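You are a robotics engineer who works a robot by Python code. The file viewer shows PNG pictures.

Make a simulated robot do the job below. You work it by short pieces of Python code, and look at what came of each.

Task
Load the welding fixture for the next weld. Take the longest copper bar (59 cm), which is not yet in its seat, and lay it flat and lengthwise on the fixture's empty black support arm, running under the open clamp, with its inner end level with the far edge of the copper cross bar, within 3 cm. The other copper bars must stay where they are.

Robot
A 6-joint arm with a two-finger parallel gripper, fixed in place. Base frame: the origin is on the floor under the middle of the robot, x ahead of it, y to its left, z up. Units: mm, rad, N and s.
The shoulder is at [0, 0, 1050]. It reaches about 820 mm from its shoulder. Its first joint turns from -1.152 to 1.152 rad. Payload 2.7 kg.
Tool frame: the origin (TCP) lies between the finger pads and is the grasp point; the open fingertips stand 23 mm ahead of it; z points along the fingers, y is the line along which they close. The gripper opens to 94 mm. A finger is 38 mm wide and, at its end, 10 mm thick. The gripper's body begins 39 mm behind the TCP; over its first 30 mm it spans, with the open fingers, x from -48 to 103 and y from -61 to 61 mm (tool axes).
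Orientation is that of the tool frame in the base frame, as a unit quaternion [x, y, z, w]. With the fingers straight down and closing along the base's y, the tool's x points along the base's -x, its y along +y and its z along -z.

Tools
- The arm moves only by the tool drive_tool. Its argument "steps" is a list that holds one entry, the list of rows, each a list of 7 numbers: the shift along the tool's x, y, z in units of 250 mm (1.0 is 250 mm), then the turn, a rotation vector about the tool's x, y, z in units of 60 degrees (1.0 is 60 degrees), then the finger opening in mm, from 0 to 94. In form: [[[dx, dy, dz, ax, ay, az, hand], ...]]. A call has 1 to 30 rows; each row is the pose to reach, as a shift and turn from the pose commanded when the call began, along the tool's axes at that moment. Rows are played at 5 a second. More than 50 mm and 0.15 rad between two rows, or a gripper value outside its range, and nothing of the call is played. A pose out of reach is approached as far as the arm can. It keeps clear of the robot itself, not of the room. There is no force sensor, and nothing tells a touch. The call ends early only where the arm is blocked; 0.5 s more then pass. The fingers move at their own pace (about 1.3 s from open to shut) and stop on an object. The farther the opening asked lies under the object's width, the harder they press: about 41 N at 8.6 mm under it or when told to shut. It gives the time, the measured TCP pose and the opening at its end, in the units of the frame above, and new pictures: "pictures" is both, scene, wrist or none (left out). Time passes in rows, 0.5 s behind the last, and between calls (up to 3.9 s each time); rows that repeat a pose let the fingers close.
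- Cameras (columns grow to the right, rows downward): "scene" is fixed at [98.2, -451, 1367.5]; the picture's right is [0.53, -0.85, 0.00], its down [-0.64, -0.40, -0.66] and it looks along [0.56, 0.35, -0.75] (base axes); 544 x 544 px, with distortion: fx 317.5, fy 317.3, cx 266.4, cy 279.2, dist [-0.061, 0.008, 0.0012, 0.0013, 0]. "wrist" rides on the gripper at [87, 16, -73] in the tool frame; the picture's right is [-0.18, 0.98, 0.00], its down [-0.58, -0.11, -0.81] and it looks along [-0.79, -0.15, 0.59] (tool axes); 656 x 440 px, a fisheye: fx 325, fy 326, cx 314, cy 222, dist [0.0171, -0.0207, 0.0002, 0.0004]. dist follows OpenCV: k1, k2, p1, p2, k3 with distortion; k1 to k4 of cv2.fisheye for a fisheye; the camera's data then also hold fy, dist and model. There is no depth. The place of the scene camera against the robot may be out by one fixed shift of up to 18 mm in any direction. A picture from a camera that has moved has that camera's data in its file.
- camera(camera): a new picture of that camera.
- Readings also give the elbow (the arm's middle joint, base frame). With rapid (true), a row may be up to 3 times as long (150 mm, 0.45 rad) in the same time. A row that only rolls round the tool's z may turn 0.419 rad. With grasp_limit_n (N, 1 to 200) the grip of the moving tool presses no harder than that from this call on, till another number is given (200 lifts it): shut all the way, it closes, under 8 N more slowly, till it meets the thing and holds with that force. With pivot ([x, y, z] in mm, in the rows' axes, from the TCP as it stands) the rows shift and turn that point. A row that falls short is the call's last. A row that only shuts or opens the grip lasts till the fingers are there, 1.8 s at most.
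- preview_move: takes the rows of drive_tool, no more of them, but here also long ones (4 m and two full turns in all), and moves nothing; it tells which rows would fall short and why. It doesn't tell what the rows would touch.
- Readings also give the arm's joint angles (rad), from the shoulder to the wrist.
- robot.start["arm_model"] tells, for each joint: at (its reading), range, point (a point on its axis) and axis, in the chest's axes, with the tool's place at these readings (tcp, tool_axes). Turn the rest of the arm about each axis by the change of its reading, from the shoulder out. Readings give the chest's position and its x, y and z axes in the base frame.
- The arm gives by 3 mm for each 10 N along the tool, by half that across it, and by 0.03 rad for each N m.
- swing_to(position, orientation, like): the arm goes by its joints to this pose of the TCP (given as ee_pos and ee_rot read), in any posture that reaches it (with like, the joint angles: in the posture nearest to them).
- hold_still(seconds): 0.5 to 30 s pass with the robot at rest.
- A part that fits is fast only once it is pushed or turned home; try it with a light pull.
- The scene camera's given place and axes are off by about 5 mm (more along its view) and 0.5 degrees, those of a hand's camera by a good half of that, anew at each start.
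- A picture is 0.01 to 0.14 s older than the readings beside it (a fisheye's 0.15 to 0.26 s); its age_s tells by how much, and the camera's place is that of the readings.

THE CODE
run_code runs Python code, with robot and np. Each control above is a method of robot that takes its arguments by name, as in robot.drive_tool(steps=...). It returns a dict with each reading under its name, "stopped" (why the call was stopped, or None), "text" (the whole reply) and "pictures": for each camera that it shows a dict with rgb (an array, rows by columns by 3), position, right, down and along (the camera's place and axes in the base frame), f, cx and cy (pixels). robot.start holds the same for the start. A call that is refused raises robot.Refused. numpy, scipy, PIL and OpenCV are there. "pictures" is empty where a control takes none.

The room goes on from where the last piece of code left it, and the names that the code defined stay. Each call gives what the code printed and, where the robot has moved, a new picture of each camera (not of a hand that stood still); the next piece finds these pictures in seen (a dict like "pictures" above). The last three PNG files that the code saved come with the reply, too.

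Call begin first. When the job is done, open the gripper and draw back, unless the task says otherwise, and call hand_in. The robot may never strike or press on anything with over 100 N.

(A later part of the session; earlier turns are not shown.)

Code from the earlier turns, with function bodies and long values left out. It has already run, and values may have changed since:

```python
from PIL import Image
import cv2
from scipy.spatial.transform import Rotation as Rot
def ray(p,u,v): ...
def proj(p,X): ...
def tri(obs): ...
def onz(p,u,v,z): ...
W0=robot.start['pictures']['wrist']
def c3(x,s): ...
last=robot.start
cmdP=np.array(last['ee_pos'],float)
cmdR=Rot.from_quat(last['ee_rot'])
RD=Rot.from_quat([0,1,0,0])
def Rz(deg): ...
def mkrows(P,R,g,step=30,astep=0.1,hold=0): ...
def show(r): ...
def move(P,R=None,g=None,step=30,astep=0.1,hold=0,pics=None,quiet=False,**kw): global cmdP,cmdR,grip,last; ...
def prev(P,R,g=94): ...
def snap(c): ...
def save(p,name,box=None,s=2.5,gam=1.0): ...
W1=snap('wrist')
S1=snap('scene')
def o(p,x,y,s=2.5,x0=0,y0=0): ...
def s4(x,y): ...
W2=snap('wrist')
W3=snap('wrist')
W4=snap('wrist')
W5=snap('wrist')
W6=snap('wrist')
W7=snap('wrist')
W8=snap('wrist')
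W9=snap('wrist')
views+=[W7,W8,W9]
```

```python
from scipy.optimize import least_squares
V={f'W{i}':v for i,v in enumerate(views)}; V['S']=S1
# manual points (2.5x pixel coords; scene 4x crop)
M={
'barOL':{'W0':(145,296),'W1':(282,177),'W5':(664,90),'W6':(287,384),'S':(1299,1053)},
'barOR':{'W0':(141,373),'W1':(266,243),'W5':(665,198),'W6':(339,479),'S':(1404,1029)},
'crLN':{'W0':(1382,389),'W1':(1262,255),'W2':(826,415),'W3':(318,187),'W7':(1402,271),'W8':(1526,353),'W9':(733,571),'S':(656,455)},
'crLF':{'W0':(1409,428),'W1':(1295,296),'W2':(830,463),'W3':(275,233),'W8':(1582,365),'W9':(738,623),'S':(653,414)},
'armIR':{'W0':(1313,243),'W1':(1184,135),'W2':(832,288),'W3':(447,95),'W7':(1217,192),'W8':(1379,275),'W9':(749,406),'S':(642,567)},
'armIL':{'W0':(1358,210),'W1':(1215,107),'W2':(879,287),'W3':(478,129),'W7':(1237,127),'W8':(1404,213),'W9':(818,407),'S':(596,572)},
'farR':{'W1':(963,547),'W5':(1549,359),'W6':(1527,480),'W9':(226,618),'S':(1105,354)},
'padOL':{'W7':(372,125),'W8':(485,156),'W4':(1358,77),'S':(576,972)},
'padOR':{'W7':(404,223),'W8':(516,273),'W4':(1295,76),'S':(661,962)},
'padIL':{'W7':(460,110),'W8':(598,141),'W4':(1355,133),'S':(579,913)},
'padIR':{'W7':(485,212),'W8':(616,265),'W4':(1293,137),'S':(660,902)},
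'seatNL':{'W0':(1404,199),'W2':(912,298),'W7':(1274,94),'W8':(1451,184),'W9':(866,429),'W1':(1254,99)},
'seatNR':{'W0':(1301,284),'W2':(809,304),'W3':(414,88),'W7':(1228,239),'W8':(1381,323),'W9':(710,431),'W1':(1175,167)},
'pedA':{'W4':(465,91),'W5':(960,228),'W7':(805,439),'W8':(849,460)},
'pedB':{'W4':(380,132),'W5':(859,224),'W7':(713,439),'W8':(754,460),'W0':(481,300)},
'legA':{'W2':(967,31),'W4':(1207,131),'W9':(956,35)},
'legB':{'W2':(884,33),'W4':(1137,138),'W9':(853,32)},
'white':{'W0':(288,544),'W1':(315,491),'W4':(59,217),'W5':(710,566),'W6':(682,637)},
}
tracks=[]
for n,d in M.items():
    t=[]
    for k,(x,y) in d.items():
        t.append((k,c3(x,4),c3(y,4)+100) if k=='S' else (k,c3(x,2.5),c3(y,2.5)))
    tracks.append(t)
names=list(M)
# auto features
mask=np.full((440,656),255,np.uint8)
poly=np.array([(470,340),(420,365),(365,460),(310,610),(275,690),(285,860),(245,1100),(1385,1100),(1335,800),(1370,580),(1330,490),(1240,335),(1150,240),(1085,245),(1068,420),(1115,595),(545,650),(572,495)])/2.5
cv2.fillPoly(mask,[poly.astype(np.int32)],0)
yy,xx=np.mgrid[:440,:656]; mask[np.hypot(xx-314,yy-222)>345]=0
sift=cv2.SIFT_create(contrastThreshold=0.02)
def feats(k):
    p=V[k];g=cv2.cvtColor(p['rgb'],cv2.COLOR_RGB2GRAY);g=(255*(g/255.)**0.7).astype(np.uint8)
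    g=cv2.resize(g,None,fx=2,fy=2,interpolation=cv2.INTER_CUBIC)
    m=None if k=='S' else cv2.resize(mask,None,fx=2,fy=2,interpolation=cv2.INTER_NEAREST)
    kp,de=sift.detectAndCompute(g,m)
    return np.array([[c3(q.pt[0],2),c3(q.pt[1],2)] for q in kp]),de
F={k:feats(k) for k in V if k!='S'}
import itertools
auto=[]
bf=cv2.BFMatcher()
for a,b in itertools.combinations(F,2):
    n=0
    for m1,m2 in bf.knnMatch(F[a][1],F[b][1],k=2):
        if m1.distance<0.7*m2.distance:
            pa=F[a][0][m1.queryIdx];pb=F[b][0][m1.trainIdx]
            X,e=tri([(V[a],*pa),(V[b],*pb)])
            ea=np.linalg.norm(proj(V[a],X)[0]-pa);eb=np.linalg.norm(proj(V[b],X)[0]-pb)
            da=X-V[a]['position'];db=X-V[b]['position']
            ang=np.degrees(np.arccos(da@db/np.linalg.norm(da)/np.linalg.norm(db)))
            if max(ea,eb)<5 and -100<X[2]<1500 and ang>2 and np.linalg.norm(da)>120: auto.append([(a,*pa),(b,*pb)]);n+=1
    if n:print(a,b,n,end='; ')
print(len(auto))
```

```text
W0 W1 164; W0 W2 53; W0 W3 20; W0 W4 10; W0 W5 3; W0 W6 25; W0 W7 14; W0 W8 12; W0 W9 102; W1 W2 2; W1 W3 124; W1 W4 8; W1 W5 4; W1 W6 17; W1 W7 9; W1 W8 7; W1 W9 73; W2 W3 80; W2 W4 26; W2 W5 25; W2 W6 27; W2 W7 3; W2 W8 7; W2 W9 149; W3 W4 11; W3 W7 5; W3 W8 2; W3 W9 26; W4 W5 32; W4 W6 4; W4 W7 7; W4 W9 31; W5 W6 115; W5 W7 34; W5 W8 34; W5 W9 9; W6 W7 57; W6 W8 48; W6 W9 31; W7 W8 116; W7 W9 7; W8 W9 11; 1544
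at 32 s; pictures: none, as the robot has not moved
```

```python
def corr(p,dr,dt,di=None,pr=None,pt=None):
    C=np.stack([p['right'],p['down'],p['along']],1).astype(float)
    U,_,Vt=np.linalg.svd(C);C=U@Vt
    q=dict(p);pos=np.array(p['position'],float)+C@dt
    C=C@Rot.from_rotvec(dr).as_matrix()
    if pr is not None: C=Rot.from_rotvec(pr).as_matrix()@C;pos=pos+pt
    q['position']=pos;q['right'],q['down'],q['along']=C.T
    if di is not None: q['f']=p['f']+di[0];q['fy']=p['fy']+di[1];q['cx']=p['cx']+di[2];q['cy']=p['cy']+di[3]
    return q
def rays(p,uv):
    if p['model']!='fisheye':
        return np.array([ray(p,*a)[1] for a in uv])
    x=(uv[:,0]-p['cx'])/p['f'];y=(uv[:,1]-p['cy'])/p['fy'];td=np.maximum(np.hypot(x,y),1e-9);th=td.copy();k=p['dist']
    for i in range(6): th-=(th*(1+k[0]*th**2+k[1]*th**4+k[2]*th**6+k[3]*th**8)-td)/(1+3*k[0]*th**2+5*k[1]*th**4+7*k[2]*th**6+9*k[3]*th**8)
    return np.stack([np.sin(th)*x/td,np.sin(th)*y/td,np.cos(th)],1)@np.stack([p['right'],p['down'],p['along']])
def runBA(V,alltr,nman):
    keys=list(V);wk=[k for k in keys if k!='S']
    ti=np.array([i for i,t in enumerate(alltr) for _ in t]);ki=np.array([keys.index(a[0]) for t in alltr for a in t]);uv=np.array([a[1:] for t in alltr for a in t],float)
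    def cams(x):
        c={k:corr(V[k],x[0:3],x[3:6],x[6:10],x[16+6*i:19+6*i],x[19+6*i:22+6*i]) for i,k in enumerate(wk)}
        c['S']=corr(V['S'],x[10:13],x[13:16]);return c
    def solve(x):
        c=cams(x);D=np.zeros((len(uv),3));O=D.copy()
        for j,k in enumerate(keys):
            m=ki==j
            if m.any():D[m]=rays(c[k],uv[m]);O[m]=c[k]['position']
        Mx=np.eye(3)-D[:,:,None]*D[:,None,:];w=np.ones(len(uv))
        for it in range(2):
            A=np.zeros((len(alltr),3,3));b=np.zeros((len(alltr),3))
            np.add.at(A,ti,Mx*w[:,None,None]);np.add.at(b,ti,np.einsum('nij,nj->ni',Mx,O)*w[:,None])
            X=np.linalg.solve(A,b[...,None])[...,0];dist=np.linalg.norm(X[ti]-O,axis=1);w=1e5/dist**2
        E=np.zeros((len(uv),2))
        for j,k in enumerate(keys):
            m=ki==j
            if m.any():E[m]=proj(c[k],X[ti[m]])-uv[m]
        return X,E
    sig=np.r_[[0.006]*3,[3]*3,[0.4]*4,[0.01]*3,[12]*3,np.tile([0.002]*3+[0.8]*3,len(wk))]
    def res(z):
        X,E=solve(z*sig);e=E/np.where(ti<nman,0.5,0.4)[:,None]
        n=np.linalg.norm(e,axis=1,keepdims=True)+1e-9
        return np.r_[(e*np.sqrt(np.log1p(n**2))/n).ravel(),z]
    s=least_squares(res,np.zeros(len(sig)),max_nfev=40)
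    x=s.x*sig;X,E=solve(x)
    return x,cams(x),X,E,ti
x,C,X,E,ti=runBA(V,tracks+auto,len(tracks))
np.set_printoptions(suppress=True,precision=3,linewidth=150)
print('wrist',np.degrees(x[:3]),x[3:6],x[6:10]);print('scene',np.degrees(x[10:13]),x[13:16])
pv=x[16:].reshape(-1,6);print(np.c_[np.degrees(pv[:,:3]),pv[:,3:]])
print('median err',np.median(np.linalg.norm(E,axis=1)))
Pn={}
for i,n in enumerate(names): Pn[n]=X[i];print(n,X[i].round(1),np.linalg.norm(E[ti==i],axis=1).round(1))
```

```text
wrist [-0.311 -0.224  0.298] [-0.562  1.556  1.249] [ 0.109 -0.331  0.048  0.159]
scene [-0.629  0.502  0.202] [3.68  3.932 6.223]
[[-0.076  0.043 -0.065 -0.471 -0.437  0.052]
 [-0.034 -0.038  0.027  0.571 -0.057 -0.403]
 [ 0.025 -0.025 -0.036  0.233  0.517  0.692]
 [-0.053  0.027 -0.065 -0.679  0.752 -0.088]
 [ 0.044  0.084 -0.037  0.029 -0.003 -0.615]
 [ 0.    -0.012  0.07   0.237  0.406 -0.201]
 [ 0.055 -0.037 -0.022  0.66  -0.628 -0.244]
 [-0.016  0.048  0.059 -0.912  0.448  0.47 ]
 [ 0.001 -0.045 -0.055  0.361  0.622  0.516]
 [ 0.008 -0.099  0.085 -0.041 -1.61  -0.147]]
median err 0.15007133221305116
barOL [ 461.6 -396.8  660.7] [0.5 0.6 0.5 0.5 0.2]
barOR [ 508.3 -444.2  663. ] [0.1 0.4 0.4 0.2 0.1]
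crLN [679.4 331.1 661. ] [0.6 0.6 0.3 0.4 0.7 0.7 0.9 0.7]
crLF [725.6 376.7 659.1] [0.9 0.2 0.1 0.5 0.4 0.7 0.5]
armIR [580.9 256.8 642.8] [0.9 0.7 1.  0.4 0.2 1.2 0.1 0.5]
armIL [556.7 282.7 642. ] [0.5 0.7 0.6 0.5 0.6 0.3 0.8 0.5]
farR [1029.9   71.2  659.3] [0.4 0.3 0.7 0.6 0.1]
padOL [275.5  14.2 652.2] [0.3 0.1 0.7 0.3]
padOR [313.1 -24.2 652. ] [0.6 1.  1.6 1.4]
padIL [306.1  45.5 653. ] [0.9 0.6 1.  0.7]
padIR [343.2   7.2 654.3] [0.6 0.3 0.8 1. ]
seatNL [543.5 305.8 653.2] [1.1 0.7 0.4 1.3 0.3 0.7]
seatNR [601.5 248.  652.5] [0.4 0.7 0.2 0.6 0.7 0.2 0.1]
pedA [1052.  -521.2  -62.5] [25.7 11.6  7.3  8.8]
pedB [1015.1 -660.7  -97.9] [22.8 11.6  5.   3.3  5.4]
legA [425.7 409.8   3.7] [0.2 0.  0.2]
legB [510.5 326.3   2.5] [0.3 0.1 0.4]
white [ 1417.4 -1381.3    -5.2] [0.7 0.3 0.2 0.4 0.6]
at 32 s; pictures: none, as the robot has not moved
```

```python
xw=x.copy()
def cw(p): return corr(p,xw[0:3],xw[3:6],xw[6:10])
def cs(p): return corr(p,xw[10:13],xw[13:16])
ang=44.9;A=np.array([np.cos(np.radians(ang)),np.sin(np.radians(ang)),0]);L=np.array([-A[1],A[0],0]);Z=np.array([0,0,1.])
FM=np.stack([A,L,Z])
def fx(X): return (FM@np.array(X)).round(1)
def bx(a,l,z): return a*A+l*L+z*Z
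for n in names: print(n,fx(Pn[n]))
def T(**d):
    X,e=tri([o(C[k],*v) for k,v in d.items()]);return fx(X),e
def Zp(k,x,y,z,s=2.5,x0=0,y0=0): return fx(onz(*o(C[k],x,y,s,x0,y0),z))
print('lower bar end',Zp('W6',905,218,655,7,100,110),Zp('W6',905,224,658,7,100,110))
print('arm end',T(W6=(626,307),W7=(581,590),W8=(659,642),W1=(478,227)))
print('top bar inner',Zp('W6',890,425,662,9,480,110),Zp('W6',700,712,662,9,480,110))
print('lower inner',Zp('W6',1160,470,658,9,480,110),Zp('W6',980,735,658,9,480,110))
print('blue stop near',T(W7=(1302,117),W8=(1472,212),W9=(857,457),W2=(910,317)))
print('blue stop far',T(W7=(1383,138),W8=(1536,231),W9=(857,518),W2=(912,363)))
print('guide near L',T(W7=(1308,267),W8=(1449,349),W9=(712,507)))
print('guide near R',T(W7=(1283,327),W8=(1421,407),W9=(645,507)))
print('clamp',T(W7=(1443,368),W8=(1588,470)),T(W7=(1441,246),W8=(1590,351)))
save(W7,'a.png',(480,10,656,170),8,0.7)
save(W2,'b.png',(290,100,450,230),9,0.7)
save(W3,'c.png',(70,20,230,170),8,0.7)
```

```text
barOL [  46.8 -606.9  660.7]
barOR [  46.5 -673.5  663. ]
crLN [ 714.9 -245.1  661. ]
crLF [ 779.9 -245.4  659.1]
armIR [ 592.8 -228.1  642.8]
armIL [ 593.9 -192.7  642. ]
farR [ 779.8 -676.5  659.3]
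padOL [ 205.2 -184.4  652.2]
padOR [ 204.7 -238.1  652. ]
padIL [ 248.9 -183.8  653. ]
padIR [ 248.2 -237.1  654.3]
seatNL [ 600.9 -167.   653.2]
seatNR [ 601.1 -248.9  652.5]
pedA [  377.2 -1111.8   -62.5]
pedB [  252.7 -1184.6   -97.9]
legA [590.8 -10.2   3.7]
legB [ 591.9 -129.3    2.5]
white [   29.  -1978.9    -5.2]
lower bar end [ 192.8 -607.4  655. ] [ 193.6 -606.1  658. ]
arm end (array([ 206.9, -622.4,  602.8]), [0.5, 1.1, 1.2, 1.2])
top bar inner [ 635.3 -607.5  662. ] [ 635.6 -672.6  662. ]
lower inner [ 714.6 -611.7  658. ] [ 717.5 -678.7  658. ]
blue stop near (array([ 610. , -171.5,  665. ]), [0.6, 0.7, 0.8, 0.7])
blue stop far (array([ 656.8, -169.5,  667.5]), [0.7, 0.4, 0.2, 1.0])
guide near L (array([ 647. , -251. ,  664.1]), [0.2, 1.4, 1.5])
guide near R (array([ 645.4, -288.5,  667.3]), [0.1, 0.6, 0.6])
clamp (array([ 659.3, -227.1,  762.9]), [0.3, 0.3]) (array([ 663. , -190.6,  725.1]), [0.3, 0.3])
at 32 s; pictures: a.png, b.png, c.png
```

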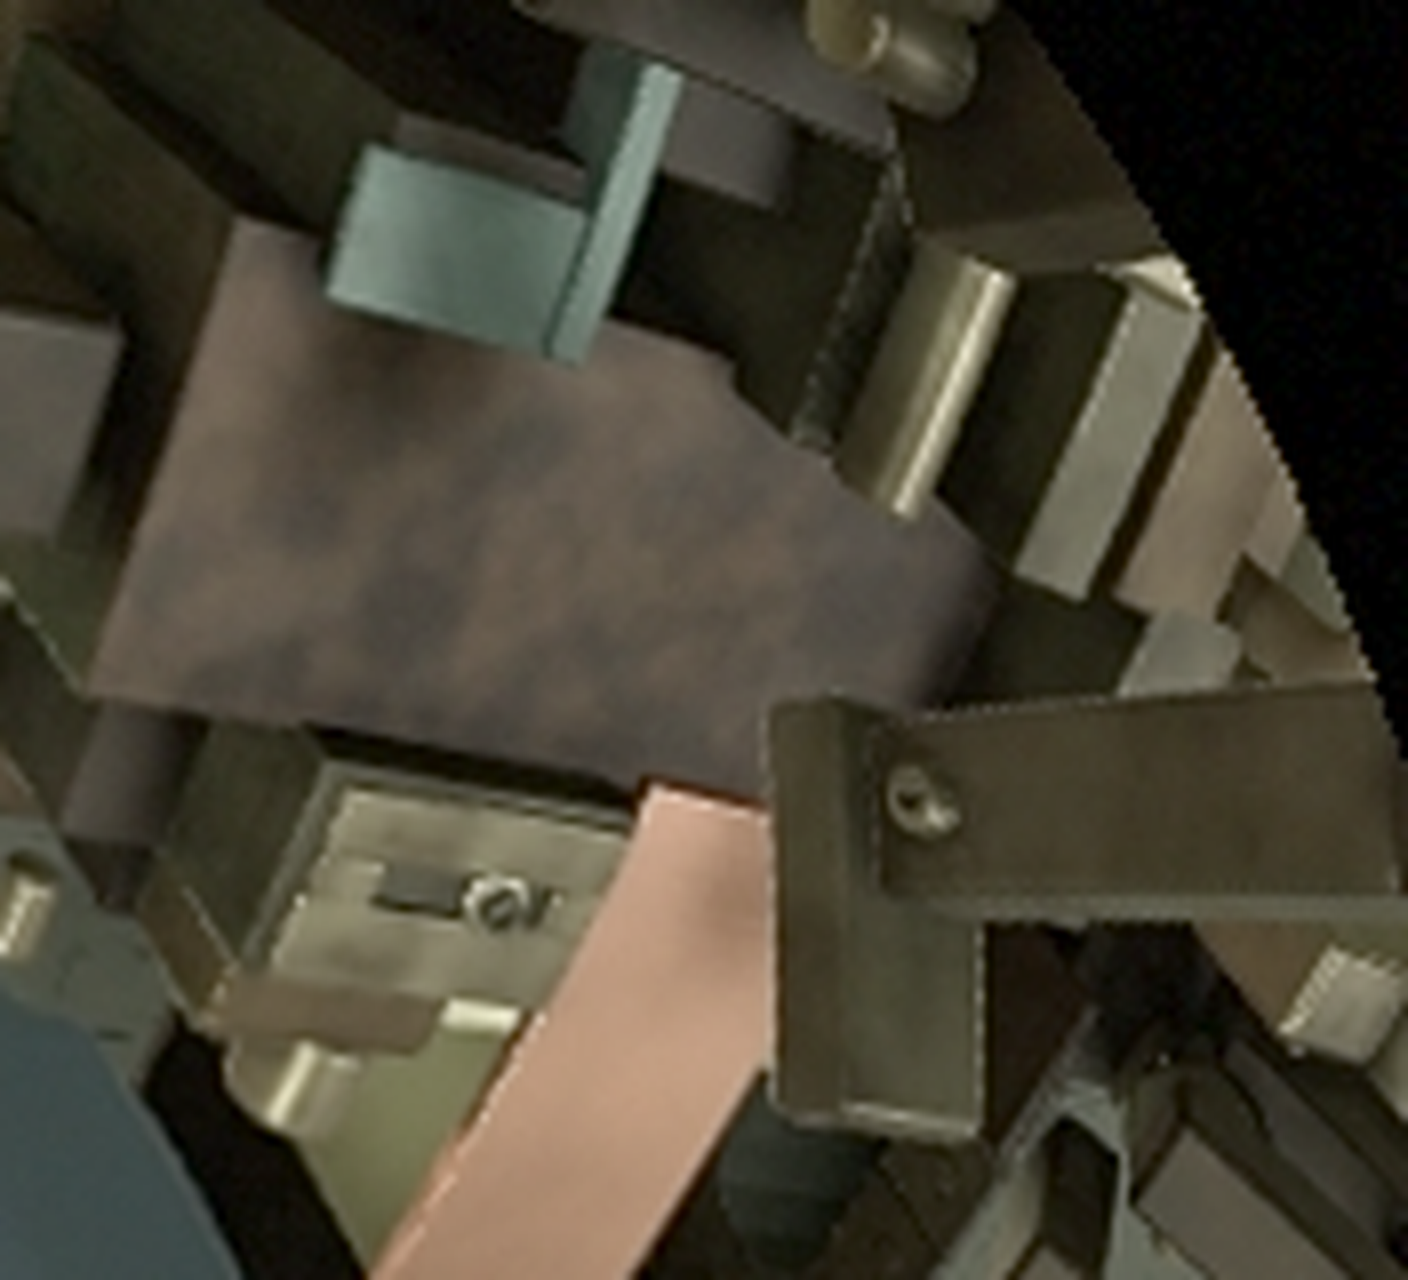

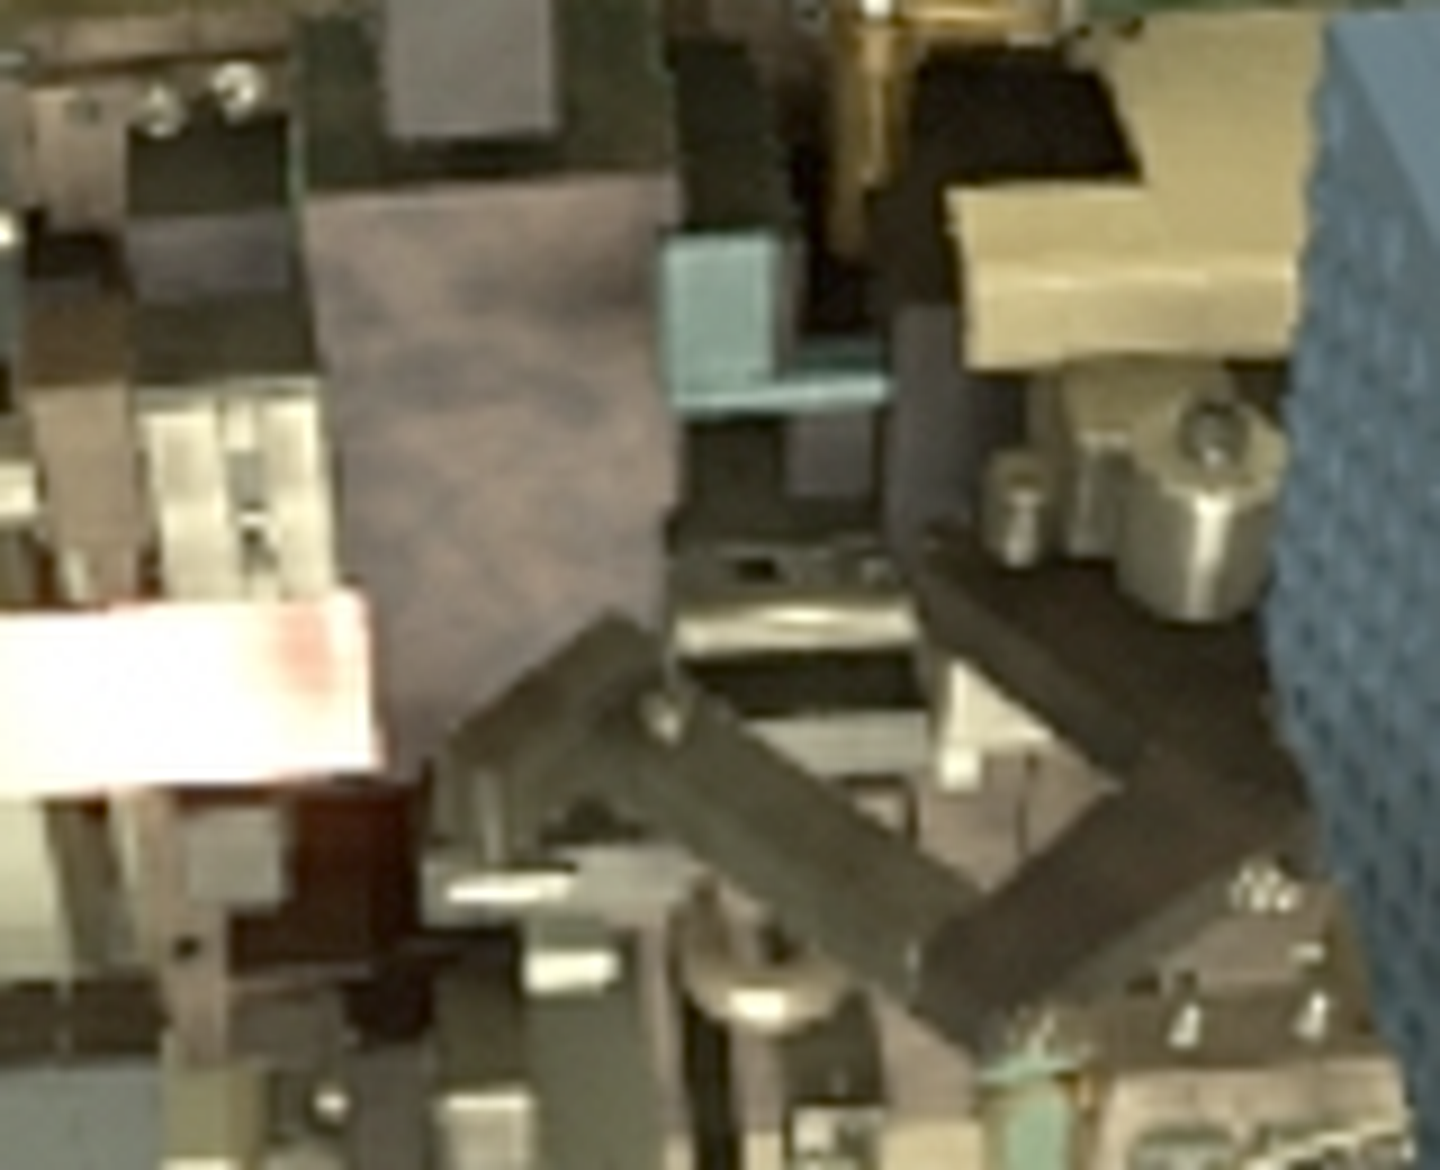

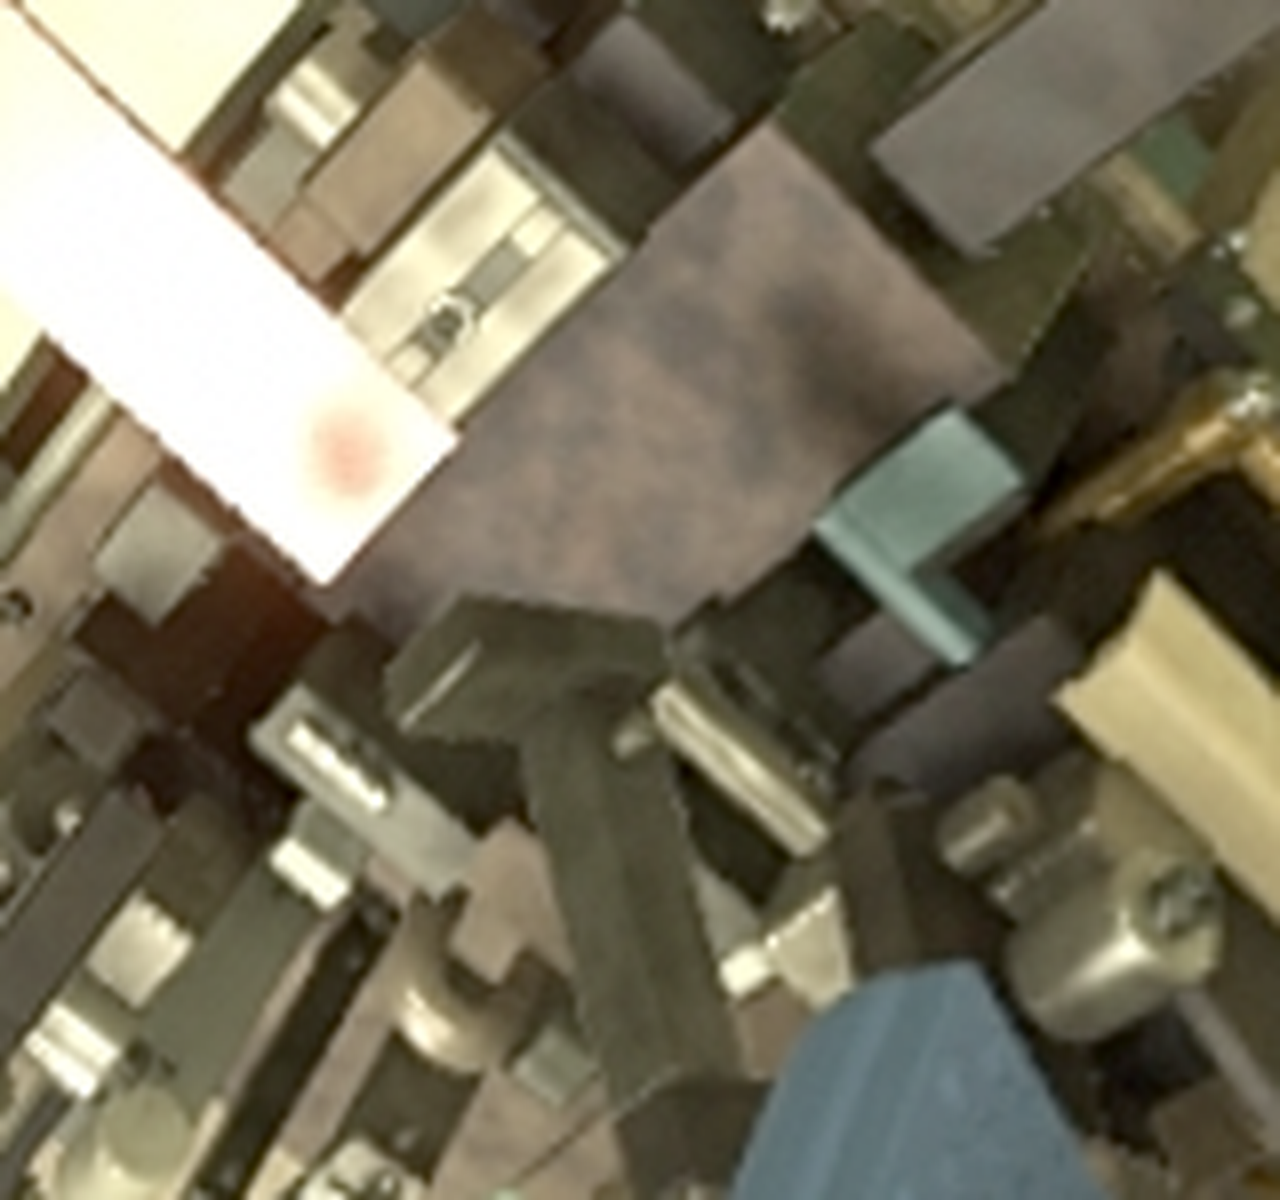

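```python
am=robot.start['arm_model'];CH=np.array([0.2,0.6,1050.5])
def FK(q,pts=False):
    R=np.eye(3);t=np.zeros(3);P=[]
    for i in range(7):
        ax=np.array(am['axis'][i],float);p=np.array(am['point'][i],float)
        P.append(R@p+t+CH)
        if np.linalg.norm(ax)<.5:continue
        Ri=Rot.from_rotvec(ax/np.linalg.norm(ax)*(q[i]-am['at'][i])).as_matrix()
        t=t+R@(p-Ri@p);R=R@Ri
    pos=R@np.array(am['tcp'])+t+CH;Rm=Rot.from_matrix(R@np.array(am['tool_axes']).T)
    return (pos,Rm,P) if pts else (pos,Rm)
rg=np.array(am['range']);idx=[0,1,3,4,5,6]
def IK(P,R,q0):
    def f(z):
        q=np.zeros(7);q[idx]=z;p,r=FK(q);return np.r_[p-P,300*(r*R.inv()).as_rotvec()]
    s=least_squares(f,np.clip(np.array(q0)[idx],rg[idx,0]+1e-3,rg[idx,1]-1e-3),bounds=(rg[idx,0],rg[idx,1]))
    q=np.zeros(7);q[idx]=s.x;return q,round(float(np.linalg.norm(s.fun)),1)
print(FK(last['joint angles'])[0],last['ee_pos'])
RH=Rot.from_matrix(np.stack([-A,-Z,-L],1))
q0=[0.5,1.5,0,0.8,0,-0.8,-1.5]
for a,l,z,yaw in [(100,-520,850,0),(100,-540,660,0),(168,-560,660,0),(168,-632,660,0),(168,-640,660,0),(40,-632,660,0),(168,-632,730,0),(200,-520,730,30),(220,-480,730,60),(227,-470,730,90),(227,-470,657,90),(130,-470,657,90),(183,-202,655,0)]:
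    q,e=IK(bx(a,l,z),Rz(yaw)*RH,q0);print(a,l,z,yaw,q,e,'elbow',fx(FK(q,True)[2][3]))
    q0=q
print('stand',Zp('S',1175,1040,0,3))
```

```text
[418.866 128.644 881.295] [418.7, 127.5, 881.9]
100 -520 850 0 [ 0.385  1.12   0.     1.864  0.406 -1.426 -1.633] 0.0 elbow [ 117.9 -276.2 1164.5]
100 -540 660 0 [ 0.405  1.727  0.     1.235  0.387 -1.404 -1.639] 0.0 elbow [ 116.7 -289.   973. ]
168 -560 660 0 [ 0.281  1.77   0.     1.022  0.533 -1.267 -1.745] 0.0 elbow [ 149.9 -269.2  959.4]
168 -632 660 0 [ 0.353  1.933  0.     0.55   0.531 -0.982 -1.886] 0.0 elbow [ 122.3 -262.1  910.7]
168 -640 660 0 [ 0.36   1.972  0.     0.456  0.542 -0.932 -1.916] 0.0 elbow [ 118.1 -257.9  899.7]
40 -632 660 0 [ 0.599  1.839  0.     0.842  0.21  -1.119 -1.664] 0.0 elbow [  57.  -295.5  938.5]
168 -632 730 0 [ 0.351  1.639  0.     0.956  0.499 -1.08  -1.822] 0.0 elbow [ 134.6 -287.4 1000.7]
200 -520 730 30 [ 0.366  1.499  0.     1.545 -0.103 -1.474 -1.561] 0.0 elbow [ 131.9 -292.9 1045.2]
220 -480 730 60 [ 0.524  1.495  0.     1.599 -0.785 -1.537 -1.537] 0.0 elbow [  83.9 -309.9 1046.6]
227 -470 730 90 [ 0.659  1.575  0.     1.316 -1.447 -1.539 -1.322] 0.0 elbow [  41.3 -317.  1020.9]
227 -470 657 90 [ 0.66   1.845  0.     0.978 -1.45  -1.531 -1.254] 0.0 elbow [  38.7 -297.8  936.8]
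130 -470 657 90 [ 0.887  1.841  0.     0.988 -1.666 -1.602 -1.26 ] 0.0 elbow [ -29.6 -299.1  937.9]
183 -202 655 0 [-0.652  1.795  0.     1.671  1.446 -1.613 -1.249] 0.0 elbow [303.6 -40.  951.9]
stand [  331.9 -1154.9     0. ]
at 32 s; pictures: none, as the robot has not moved
```

```python
RV=Rz(ang)*RD
r=move(bx(300,-250,950),RV)
r=move(bx(170,-440,920),RV)
q,e=IK(bx(140,-500,850),RH,[0.4,1.1,0,1.8,0.4,-1.4,-1.6]);print(q,e)
def swing(P,R,like):
    global cmdP,cmdR,last
    r=robot.swing_to(position=[float(a) for a in P],orientation=[float(a) for a in R.as_quat()],like=[float(a) for a in like]);last=r
    cmdP=np.array(P,float);cmdR=R
    show(r);print('  err',(np.array(r['ee_pos'])-cmdP).round(1),np.degrees((Rot.from_quat(r['ee_rot'])*cmdR.inv()).as_rotvec()).round(2))
    return r
r=swing(bx(140,-500,850),RH,q)
```

```text
{'t': 33.2, 'ee_pos': [387.5, 33.3, 950.3], 'ee_rot': [-0.381, 0.925, 0.002, 0.002], 'finger_gap': 93.7, 'joint angles': [-0.209, 0.382, 0.0, 2.004, 0.007, 0.752, -0.578], 'stopped': None}
  err [-1.5 -1.4  0.3] [ 0.3  -0.12 -0.13]
{'t': 35.4, 'ee_pos': [426.4, -193.4, 920.9], 'ee_rot': [-0.382, 0.924, 0.002, 0.001], 'finger_gap': 93.7, 'joint angles': [0.323, 0.641, 0.0, 1.677, 0.007, 0.826, -1.112], 'stopped': None}
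  err [-4.6 -1.7  0.9] [ 0.26 -0.02  0.02]
[ 0.267  1.117  0.     1.866  0.525 -1.434 -1.65 ] 0.0
{'t': 39.1, 'ee_pos': [452.6, -255.3, 849.1], 'ee_rot': [0.271, -0.653, 0.654, -0.271], 'finger_gap': 93.7, 'joint angles': [0.265, 1.115, 0.0, 1.869, 0.525, -1.435, -1.649], 'stopped': None}
  err [ 0.5  0.  -0.9] [-0.07 -0.03  0.15]
at 39 s; pictures: scene, wrist
```

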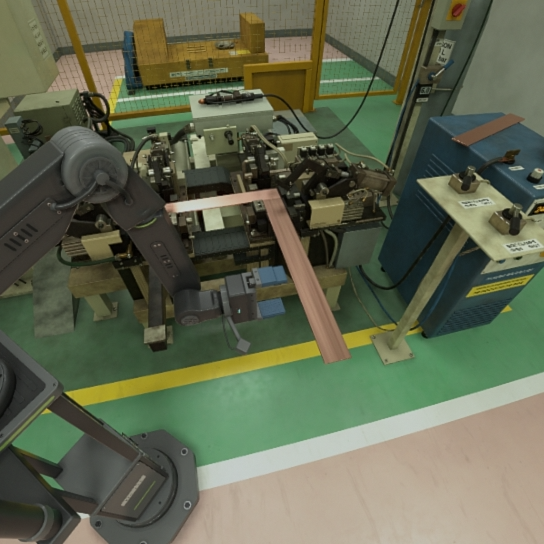

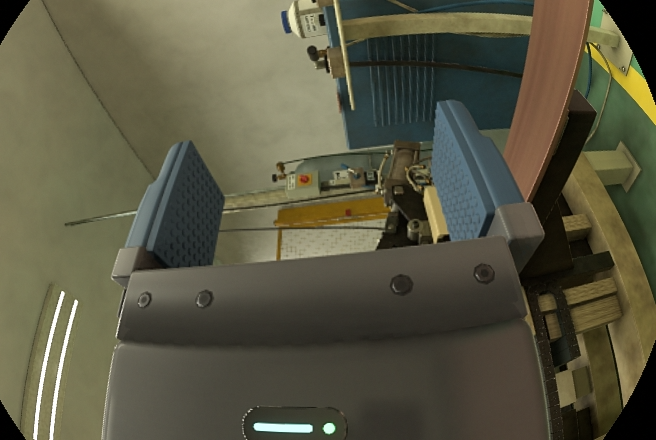

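```python
r=move(bx(140,-555,720),RH)
H0=snap('wrist')
r=move(bx(140,-565,660),RH,step=20)
H1=snap('wrist');print(fx(last['ee_pos']))
def overlay(p,segs,name,box=None,s=2.5,gam=0.8):
    im=p['rgb']
    if box is None: box=(0,0,im.shape[1],im.shape[0])
    im=(255*(im[box[1]:box[3],box[0]:box[2]]/255.)**gam).astype(np.uint8)
    im=np.array(Image.fromarray(im).resize((int(im.shape[1]*s),int(im.shape[0]*s)),Image.LANCZOS))
    for pts,col in segs:
        P=np.array([bx(*q) for q in pts])
        for i in range(len(P)-1):
            n=max(2,int(np.linalg.norm(P[i+1]-P[i])/5))
            uv=(proj(p,np.linspace(P[i],P[i+1],n))-box[:2]+.5)*s-.5
            for u in uv: cv2.circle(im,(int(round(u[0])),int(round(u[1]))),1,col,-1)
    Image.fromarray(im).save(name)
def rect(a0,a1,l0,l1,z): return [(a0,l0,z),(a1,l0,z),(a1,l1,z),(a0,l1,z),(a0,l0,z)]
segs=[(rect(46.6,635.5,-607,-673.5,662),(255,0,0)),(rect(193,715,-607,-673.5,653),(0,255,255))]
overlay(cw(H1),segs,'a.png');overlay(cw(H0),segs,'b.png')
```

```text
{'t': 40.6, 'ee_pos': [489.7, -293.1, 719.9], 'ee_rot': [0.271, -0.652, 0.654, -0.271], 'finger_gap': 93.7, 'joint angles': [0.33, 1.548, 0.0, 1.351, 0.468, -1.354, -1.679], 'stopped': None}
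  err [-1.2  1.2 -0.1] [-0.15 -0.06  0.18]
{'t': 42.4, 'ee_pos': [497.4, -299.4, 661.8], 'ee_rot': [0.271, -0.652, 0.654, -0.271], 'finger_gap': 93.7, 'joint angles': [0.339, 1.759, 0.0, 1.068, 0.466, -1.29, -1.71], 'stopped': None}
  err [-0.6  2.   1.8] [-0.15 -0.06  0.18]
[ 141.  -563.2  661.8]
at 43 s; pictures: scene, wrist, a.png, b.png
```

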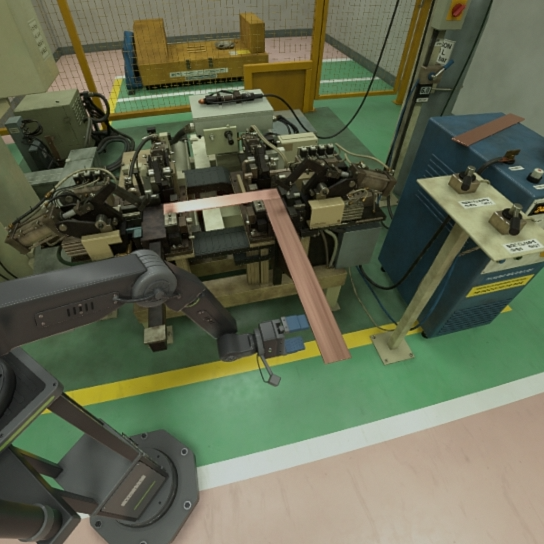

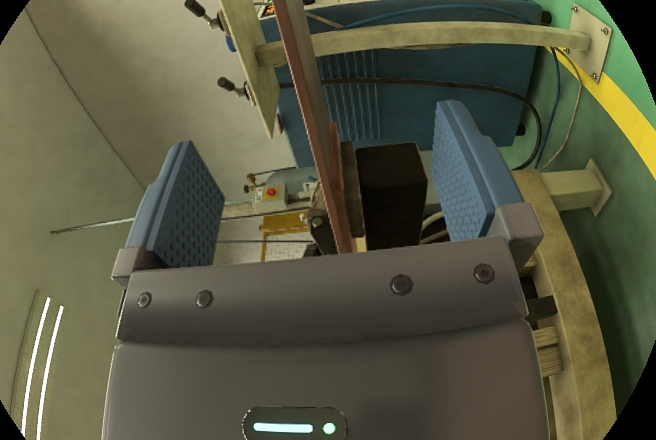

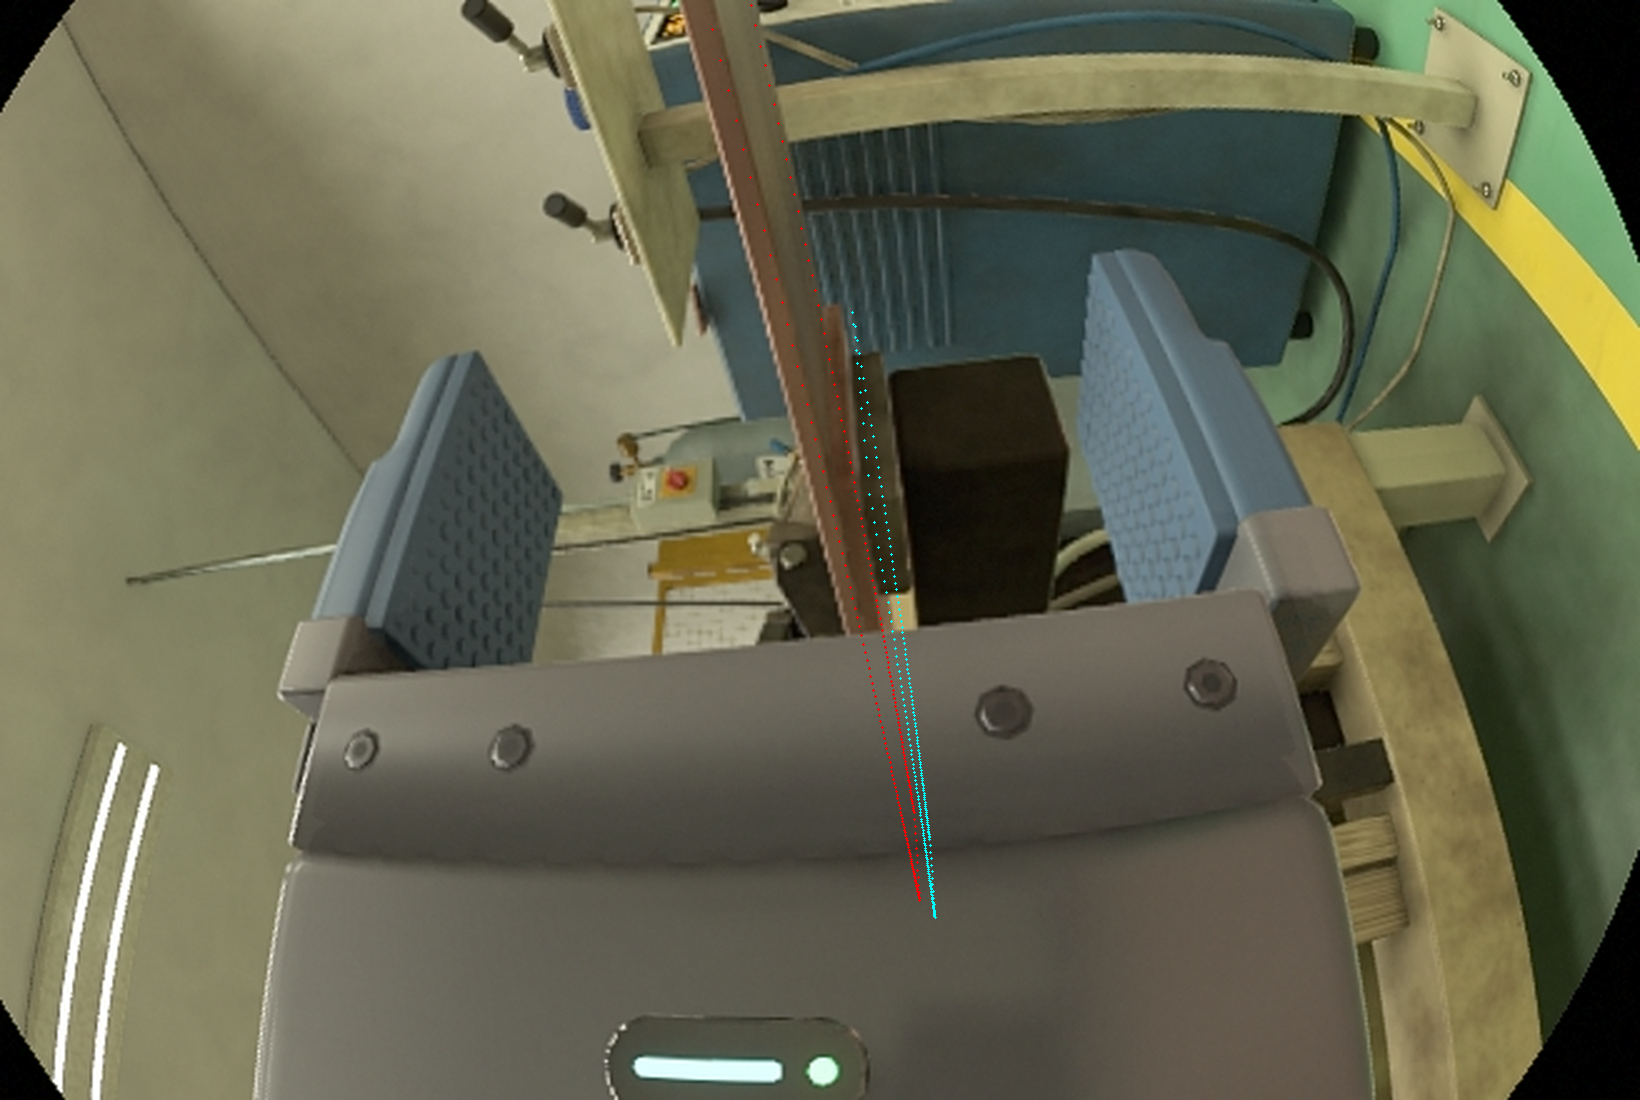

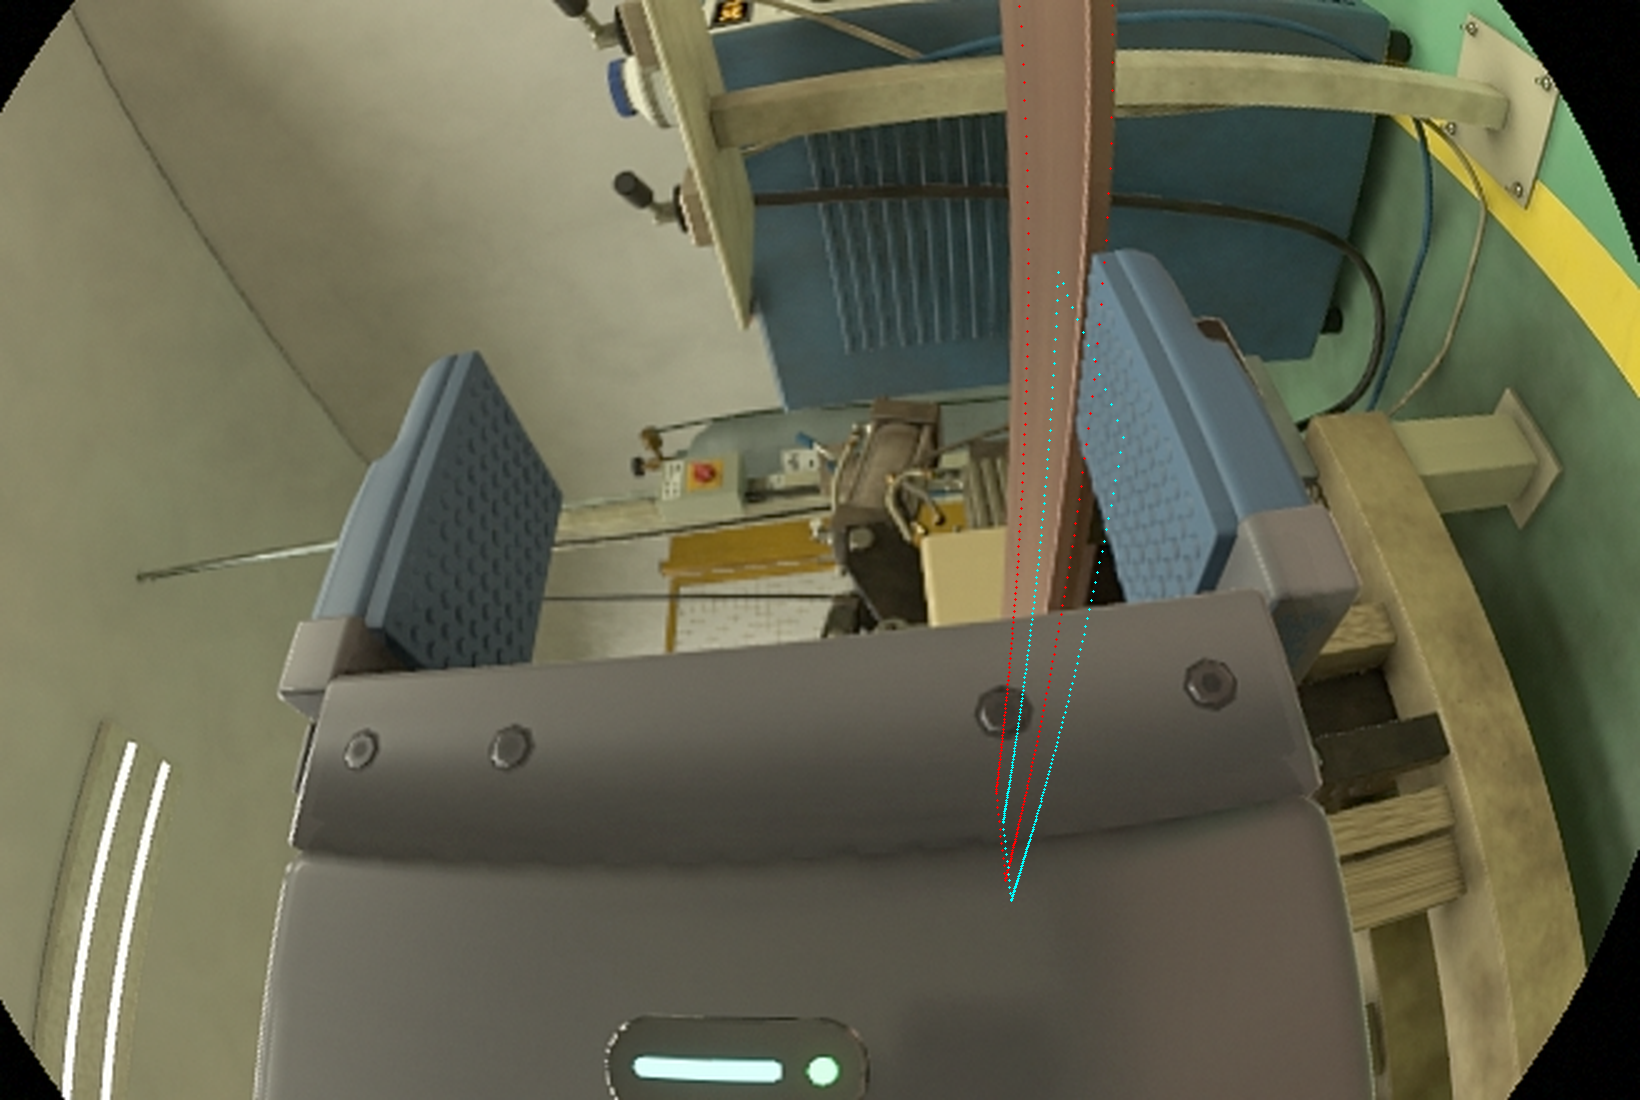

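```python
def onp(p,u,v,k,val):
    o_,d=ray(p,u,v);o_=FM@o_;d=FM@d;return (o_+d*(val-o_[k])/d[k]).round(1)
def P_(p,x,y,k,val,s=2.5,x0=0,y0=0): return onp(*o(p,x,y,s,x0,y0),k,val)
h1=cw(H1);h0=cw(H0)
for xy in [(682,0),(714,0),(736,200),(765,200),(803,470),(823,470),(847,630),(862,630),(878,630)]: print(xy,P_(h1,*xy,1,-607))
for xy in [(755,0),(802,200),(824,307),(840,305)]: print('far',xy,P_(h1,*xy,1,-673.5))
for xy in [(1088,0),(1117,0),(1088,200),(1111,200),(1060,550),(1078,550),(1093,550)]: print(xy,P_(h0,*xy,1,-607))
for xy in [(1003,0),(1009,200),(1006,550)]: print('far',xy,P_(h0,*xy,1,-673.5))
save(H1,'a.png',(280,90,440,260),8,0.6)
```

```text
(682, 0) [  81.9 -607.   664.9]
(714, 0) [  83.  -607.   660.6]
(736, 200) [ 116.3 -607.   665.1]
(765, 200) [ 117.3 -607.   660.6]
(803, 470) [ 182.4 -607.   666.1]
(823, 470) [ 183.2 -607.   661.9]
(847, 630) [ 250.9 -607.   665.6]
(862, 630) [ 251.8 -607.   661.4]
(878, 630) [ 252.7 -607.   656.9]
far (755, 0) [ 101.5 -673.5  660.8]
far (802, 200) [ 155.2 -673.5  660.4]
far (824, 307) [ 189.9 -673.5  660.4]
far (840, 305) [ 190.  -673.5  656. ]
(1088, 0) [  91.4 -607.   666. ]
(1117, 0) [  91.5 -607.   661.2]
(1088, 200) [ 129.1 -607.   665.8]
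(1111, 200) [ 129.4 -607.   661.4]
(1060, 550) [ 235.6 -607.   665.2]
(1078, 550) [ 236.6 -607.   660. ]
(1093, 550) [ 237.4 -607.   655.6]
far (1003, 0) [ 110.7 -673.5  665.8]
far (1009, 200) [ 167.2 -673.5  667.1]
far (1006, 550) [ 327.4 -673.5  667.2]
at 43 s; pictures: a.png
```

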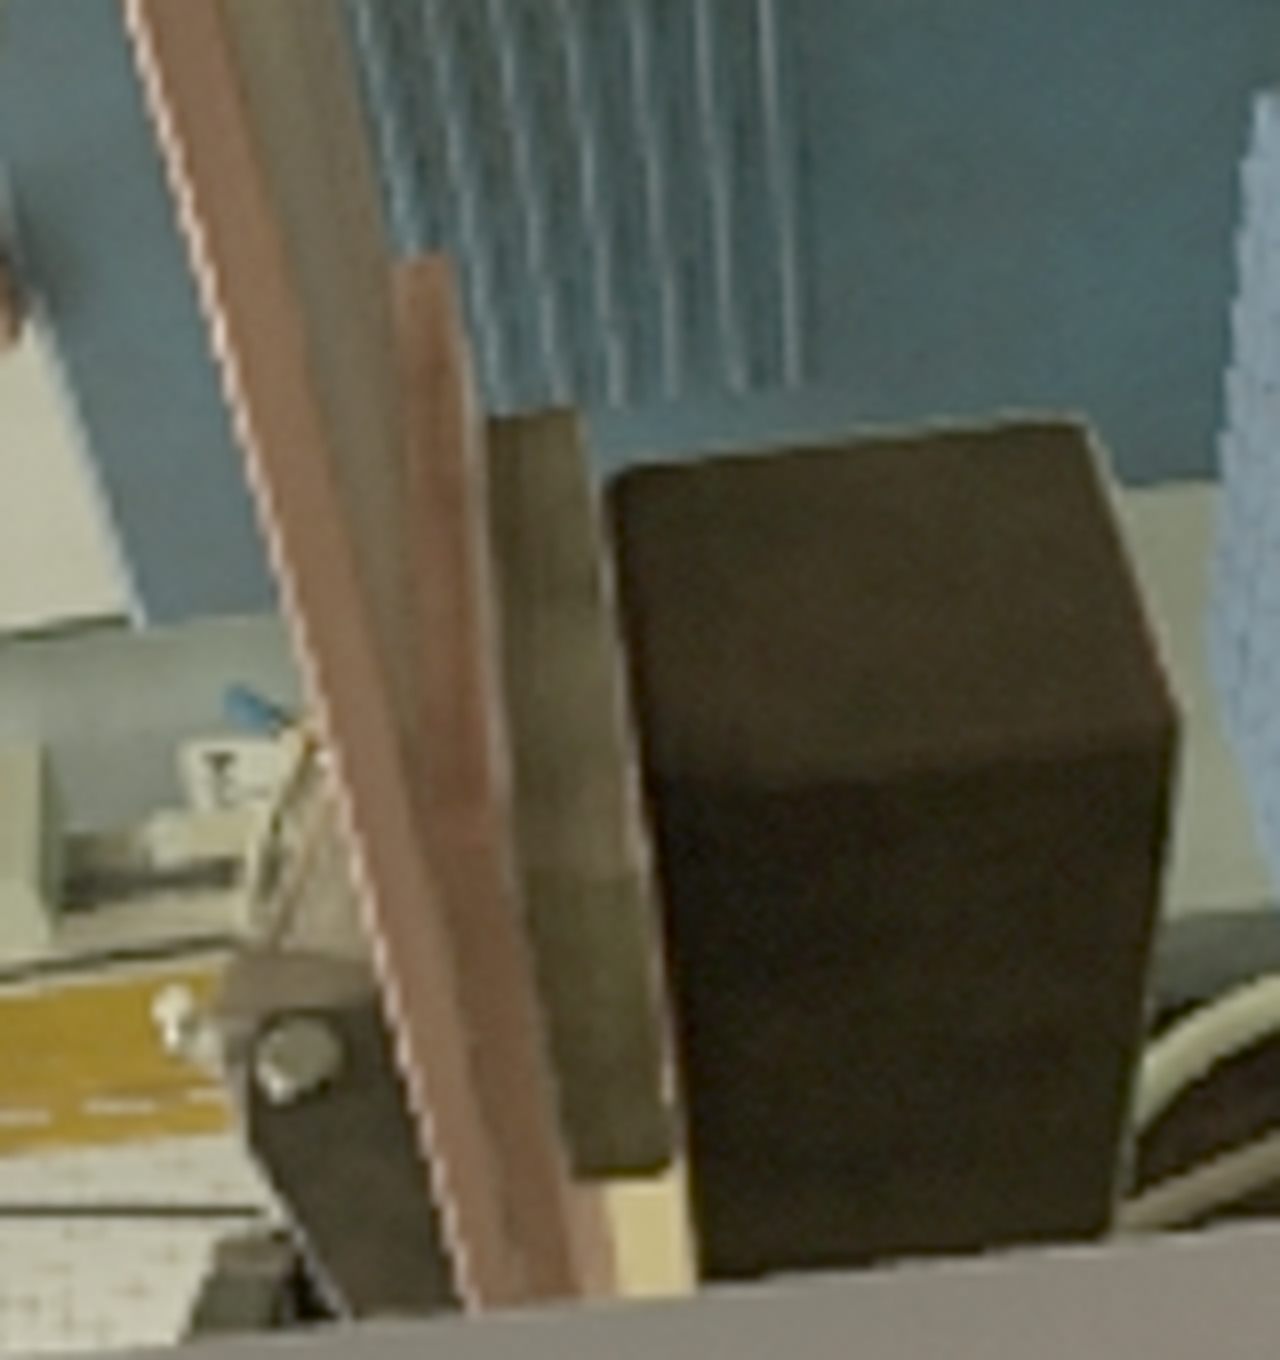

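```python
def F_(): return fx(last['ee_pos'])
r=move(bx(150,-575,663),RH,g=44,hold=4)
r=move(bx(150,-634,663),RH,step=10)
print(F_())
H2=snap('wrist')
segs=[(rect(46.6,635.5,-607,-673.5,665.6),(255,0,0)),(rect(190,715,-607,-673.5,656),(0,255,255))]
overlay(cw(H2),segs,'a.png')
```

```text
{'t': 44.0, 'ee_pos': [511.7, -301.4, 662.6], 'ee_rot': [0.271, -0.653, 0.654, -0.271], 'finger_gap': 44.3, 'joint angles': [0.33, 1.772, 0.0, 1.005, 0.483, -1.244, -1.737], 'stopped': None}
  err [-0.4  0.  -0.4] [-0.07 -0.03  0.15]
{'t': 45.6, 'ee_pos': [554.6, -342.7, 664.2], 'ee_rot': [0.27, -0.653, 0.654, -0.27], 'finger_gap': 44.3, 'joint angles': [0.382, 1.897, 0.0, 0.63, 0.482, -1.012, -1.841], 'stopped': None}
  err [0.8 0.5 1.2] [-0.07 -0.03 -0.  ]
[ 150.9 -634.2  664.2]
at 46 s; pictures: scene, wrist, a.png
```

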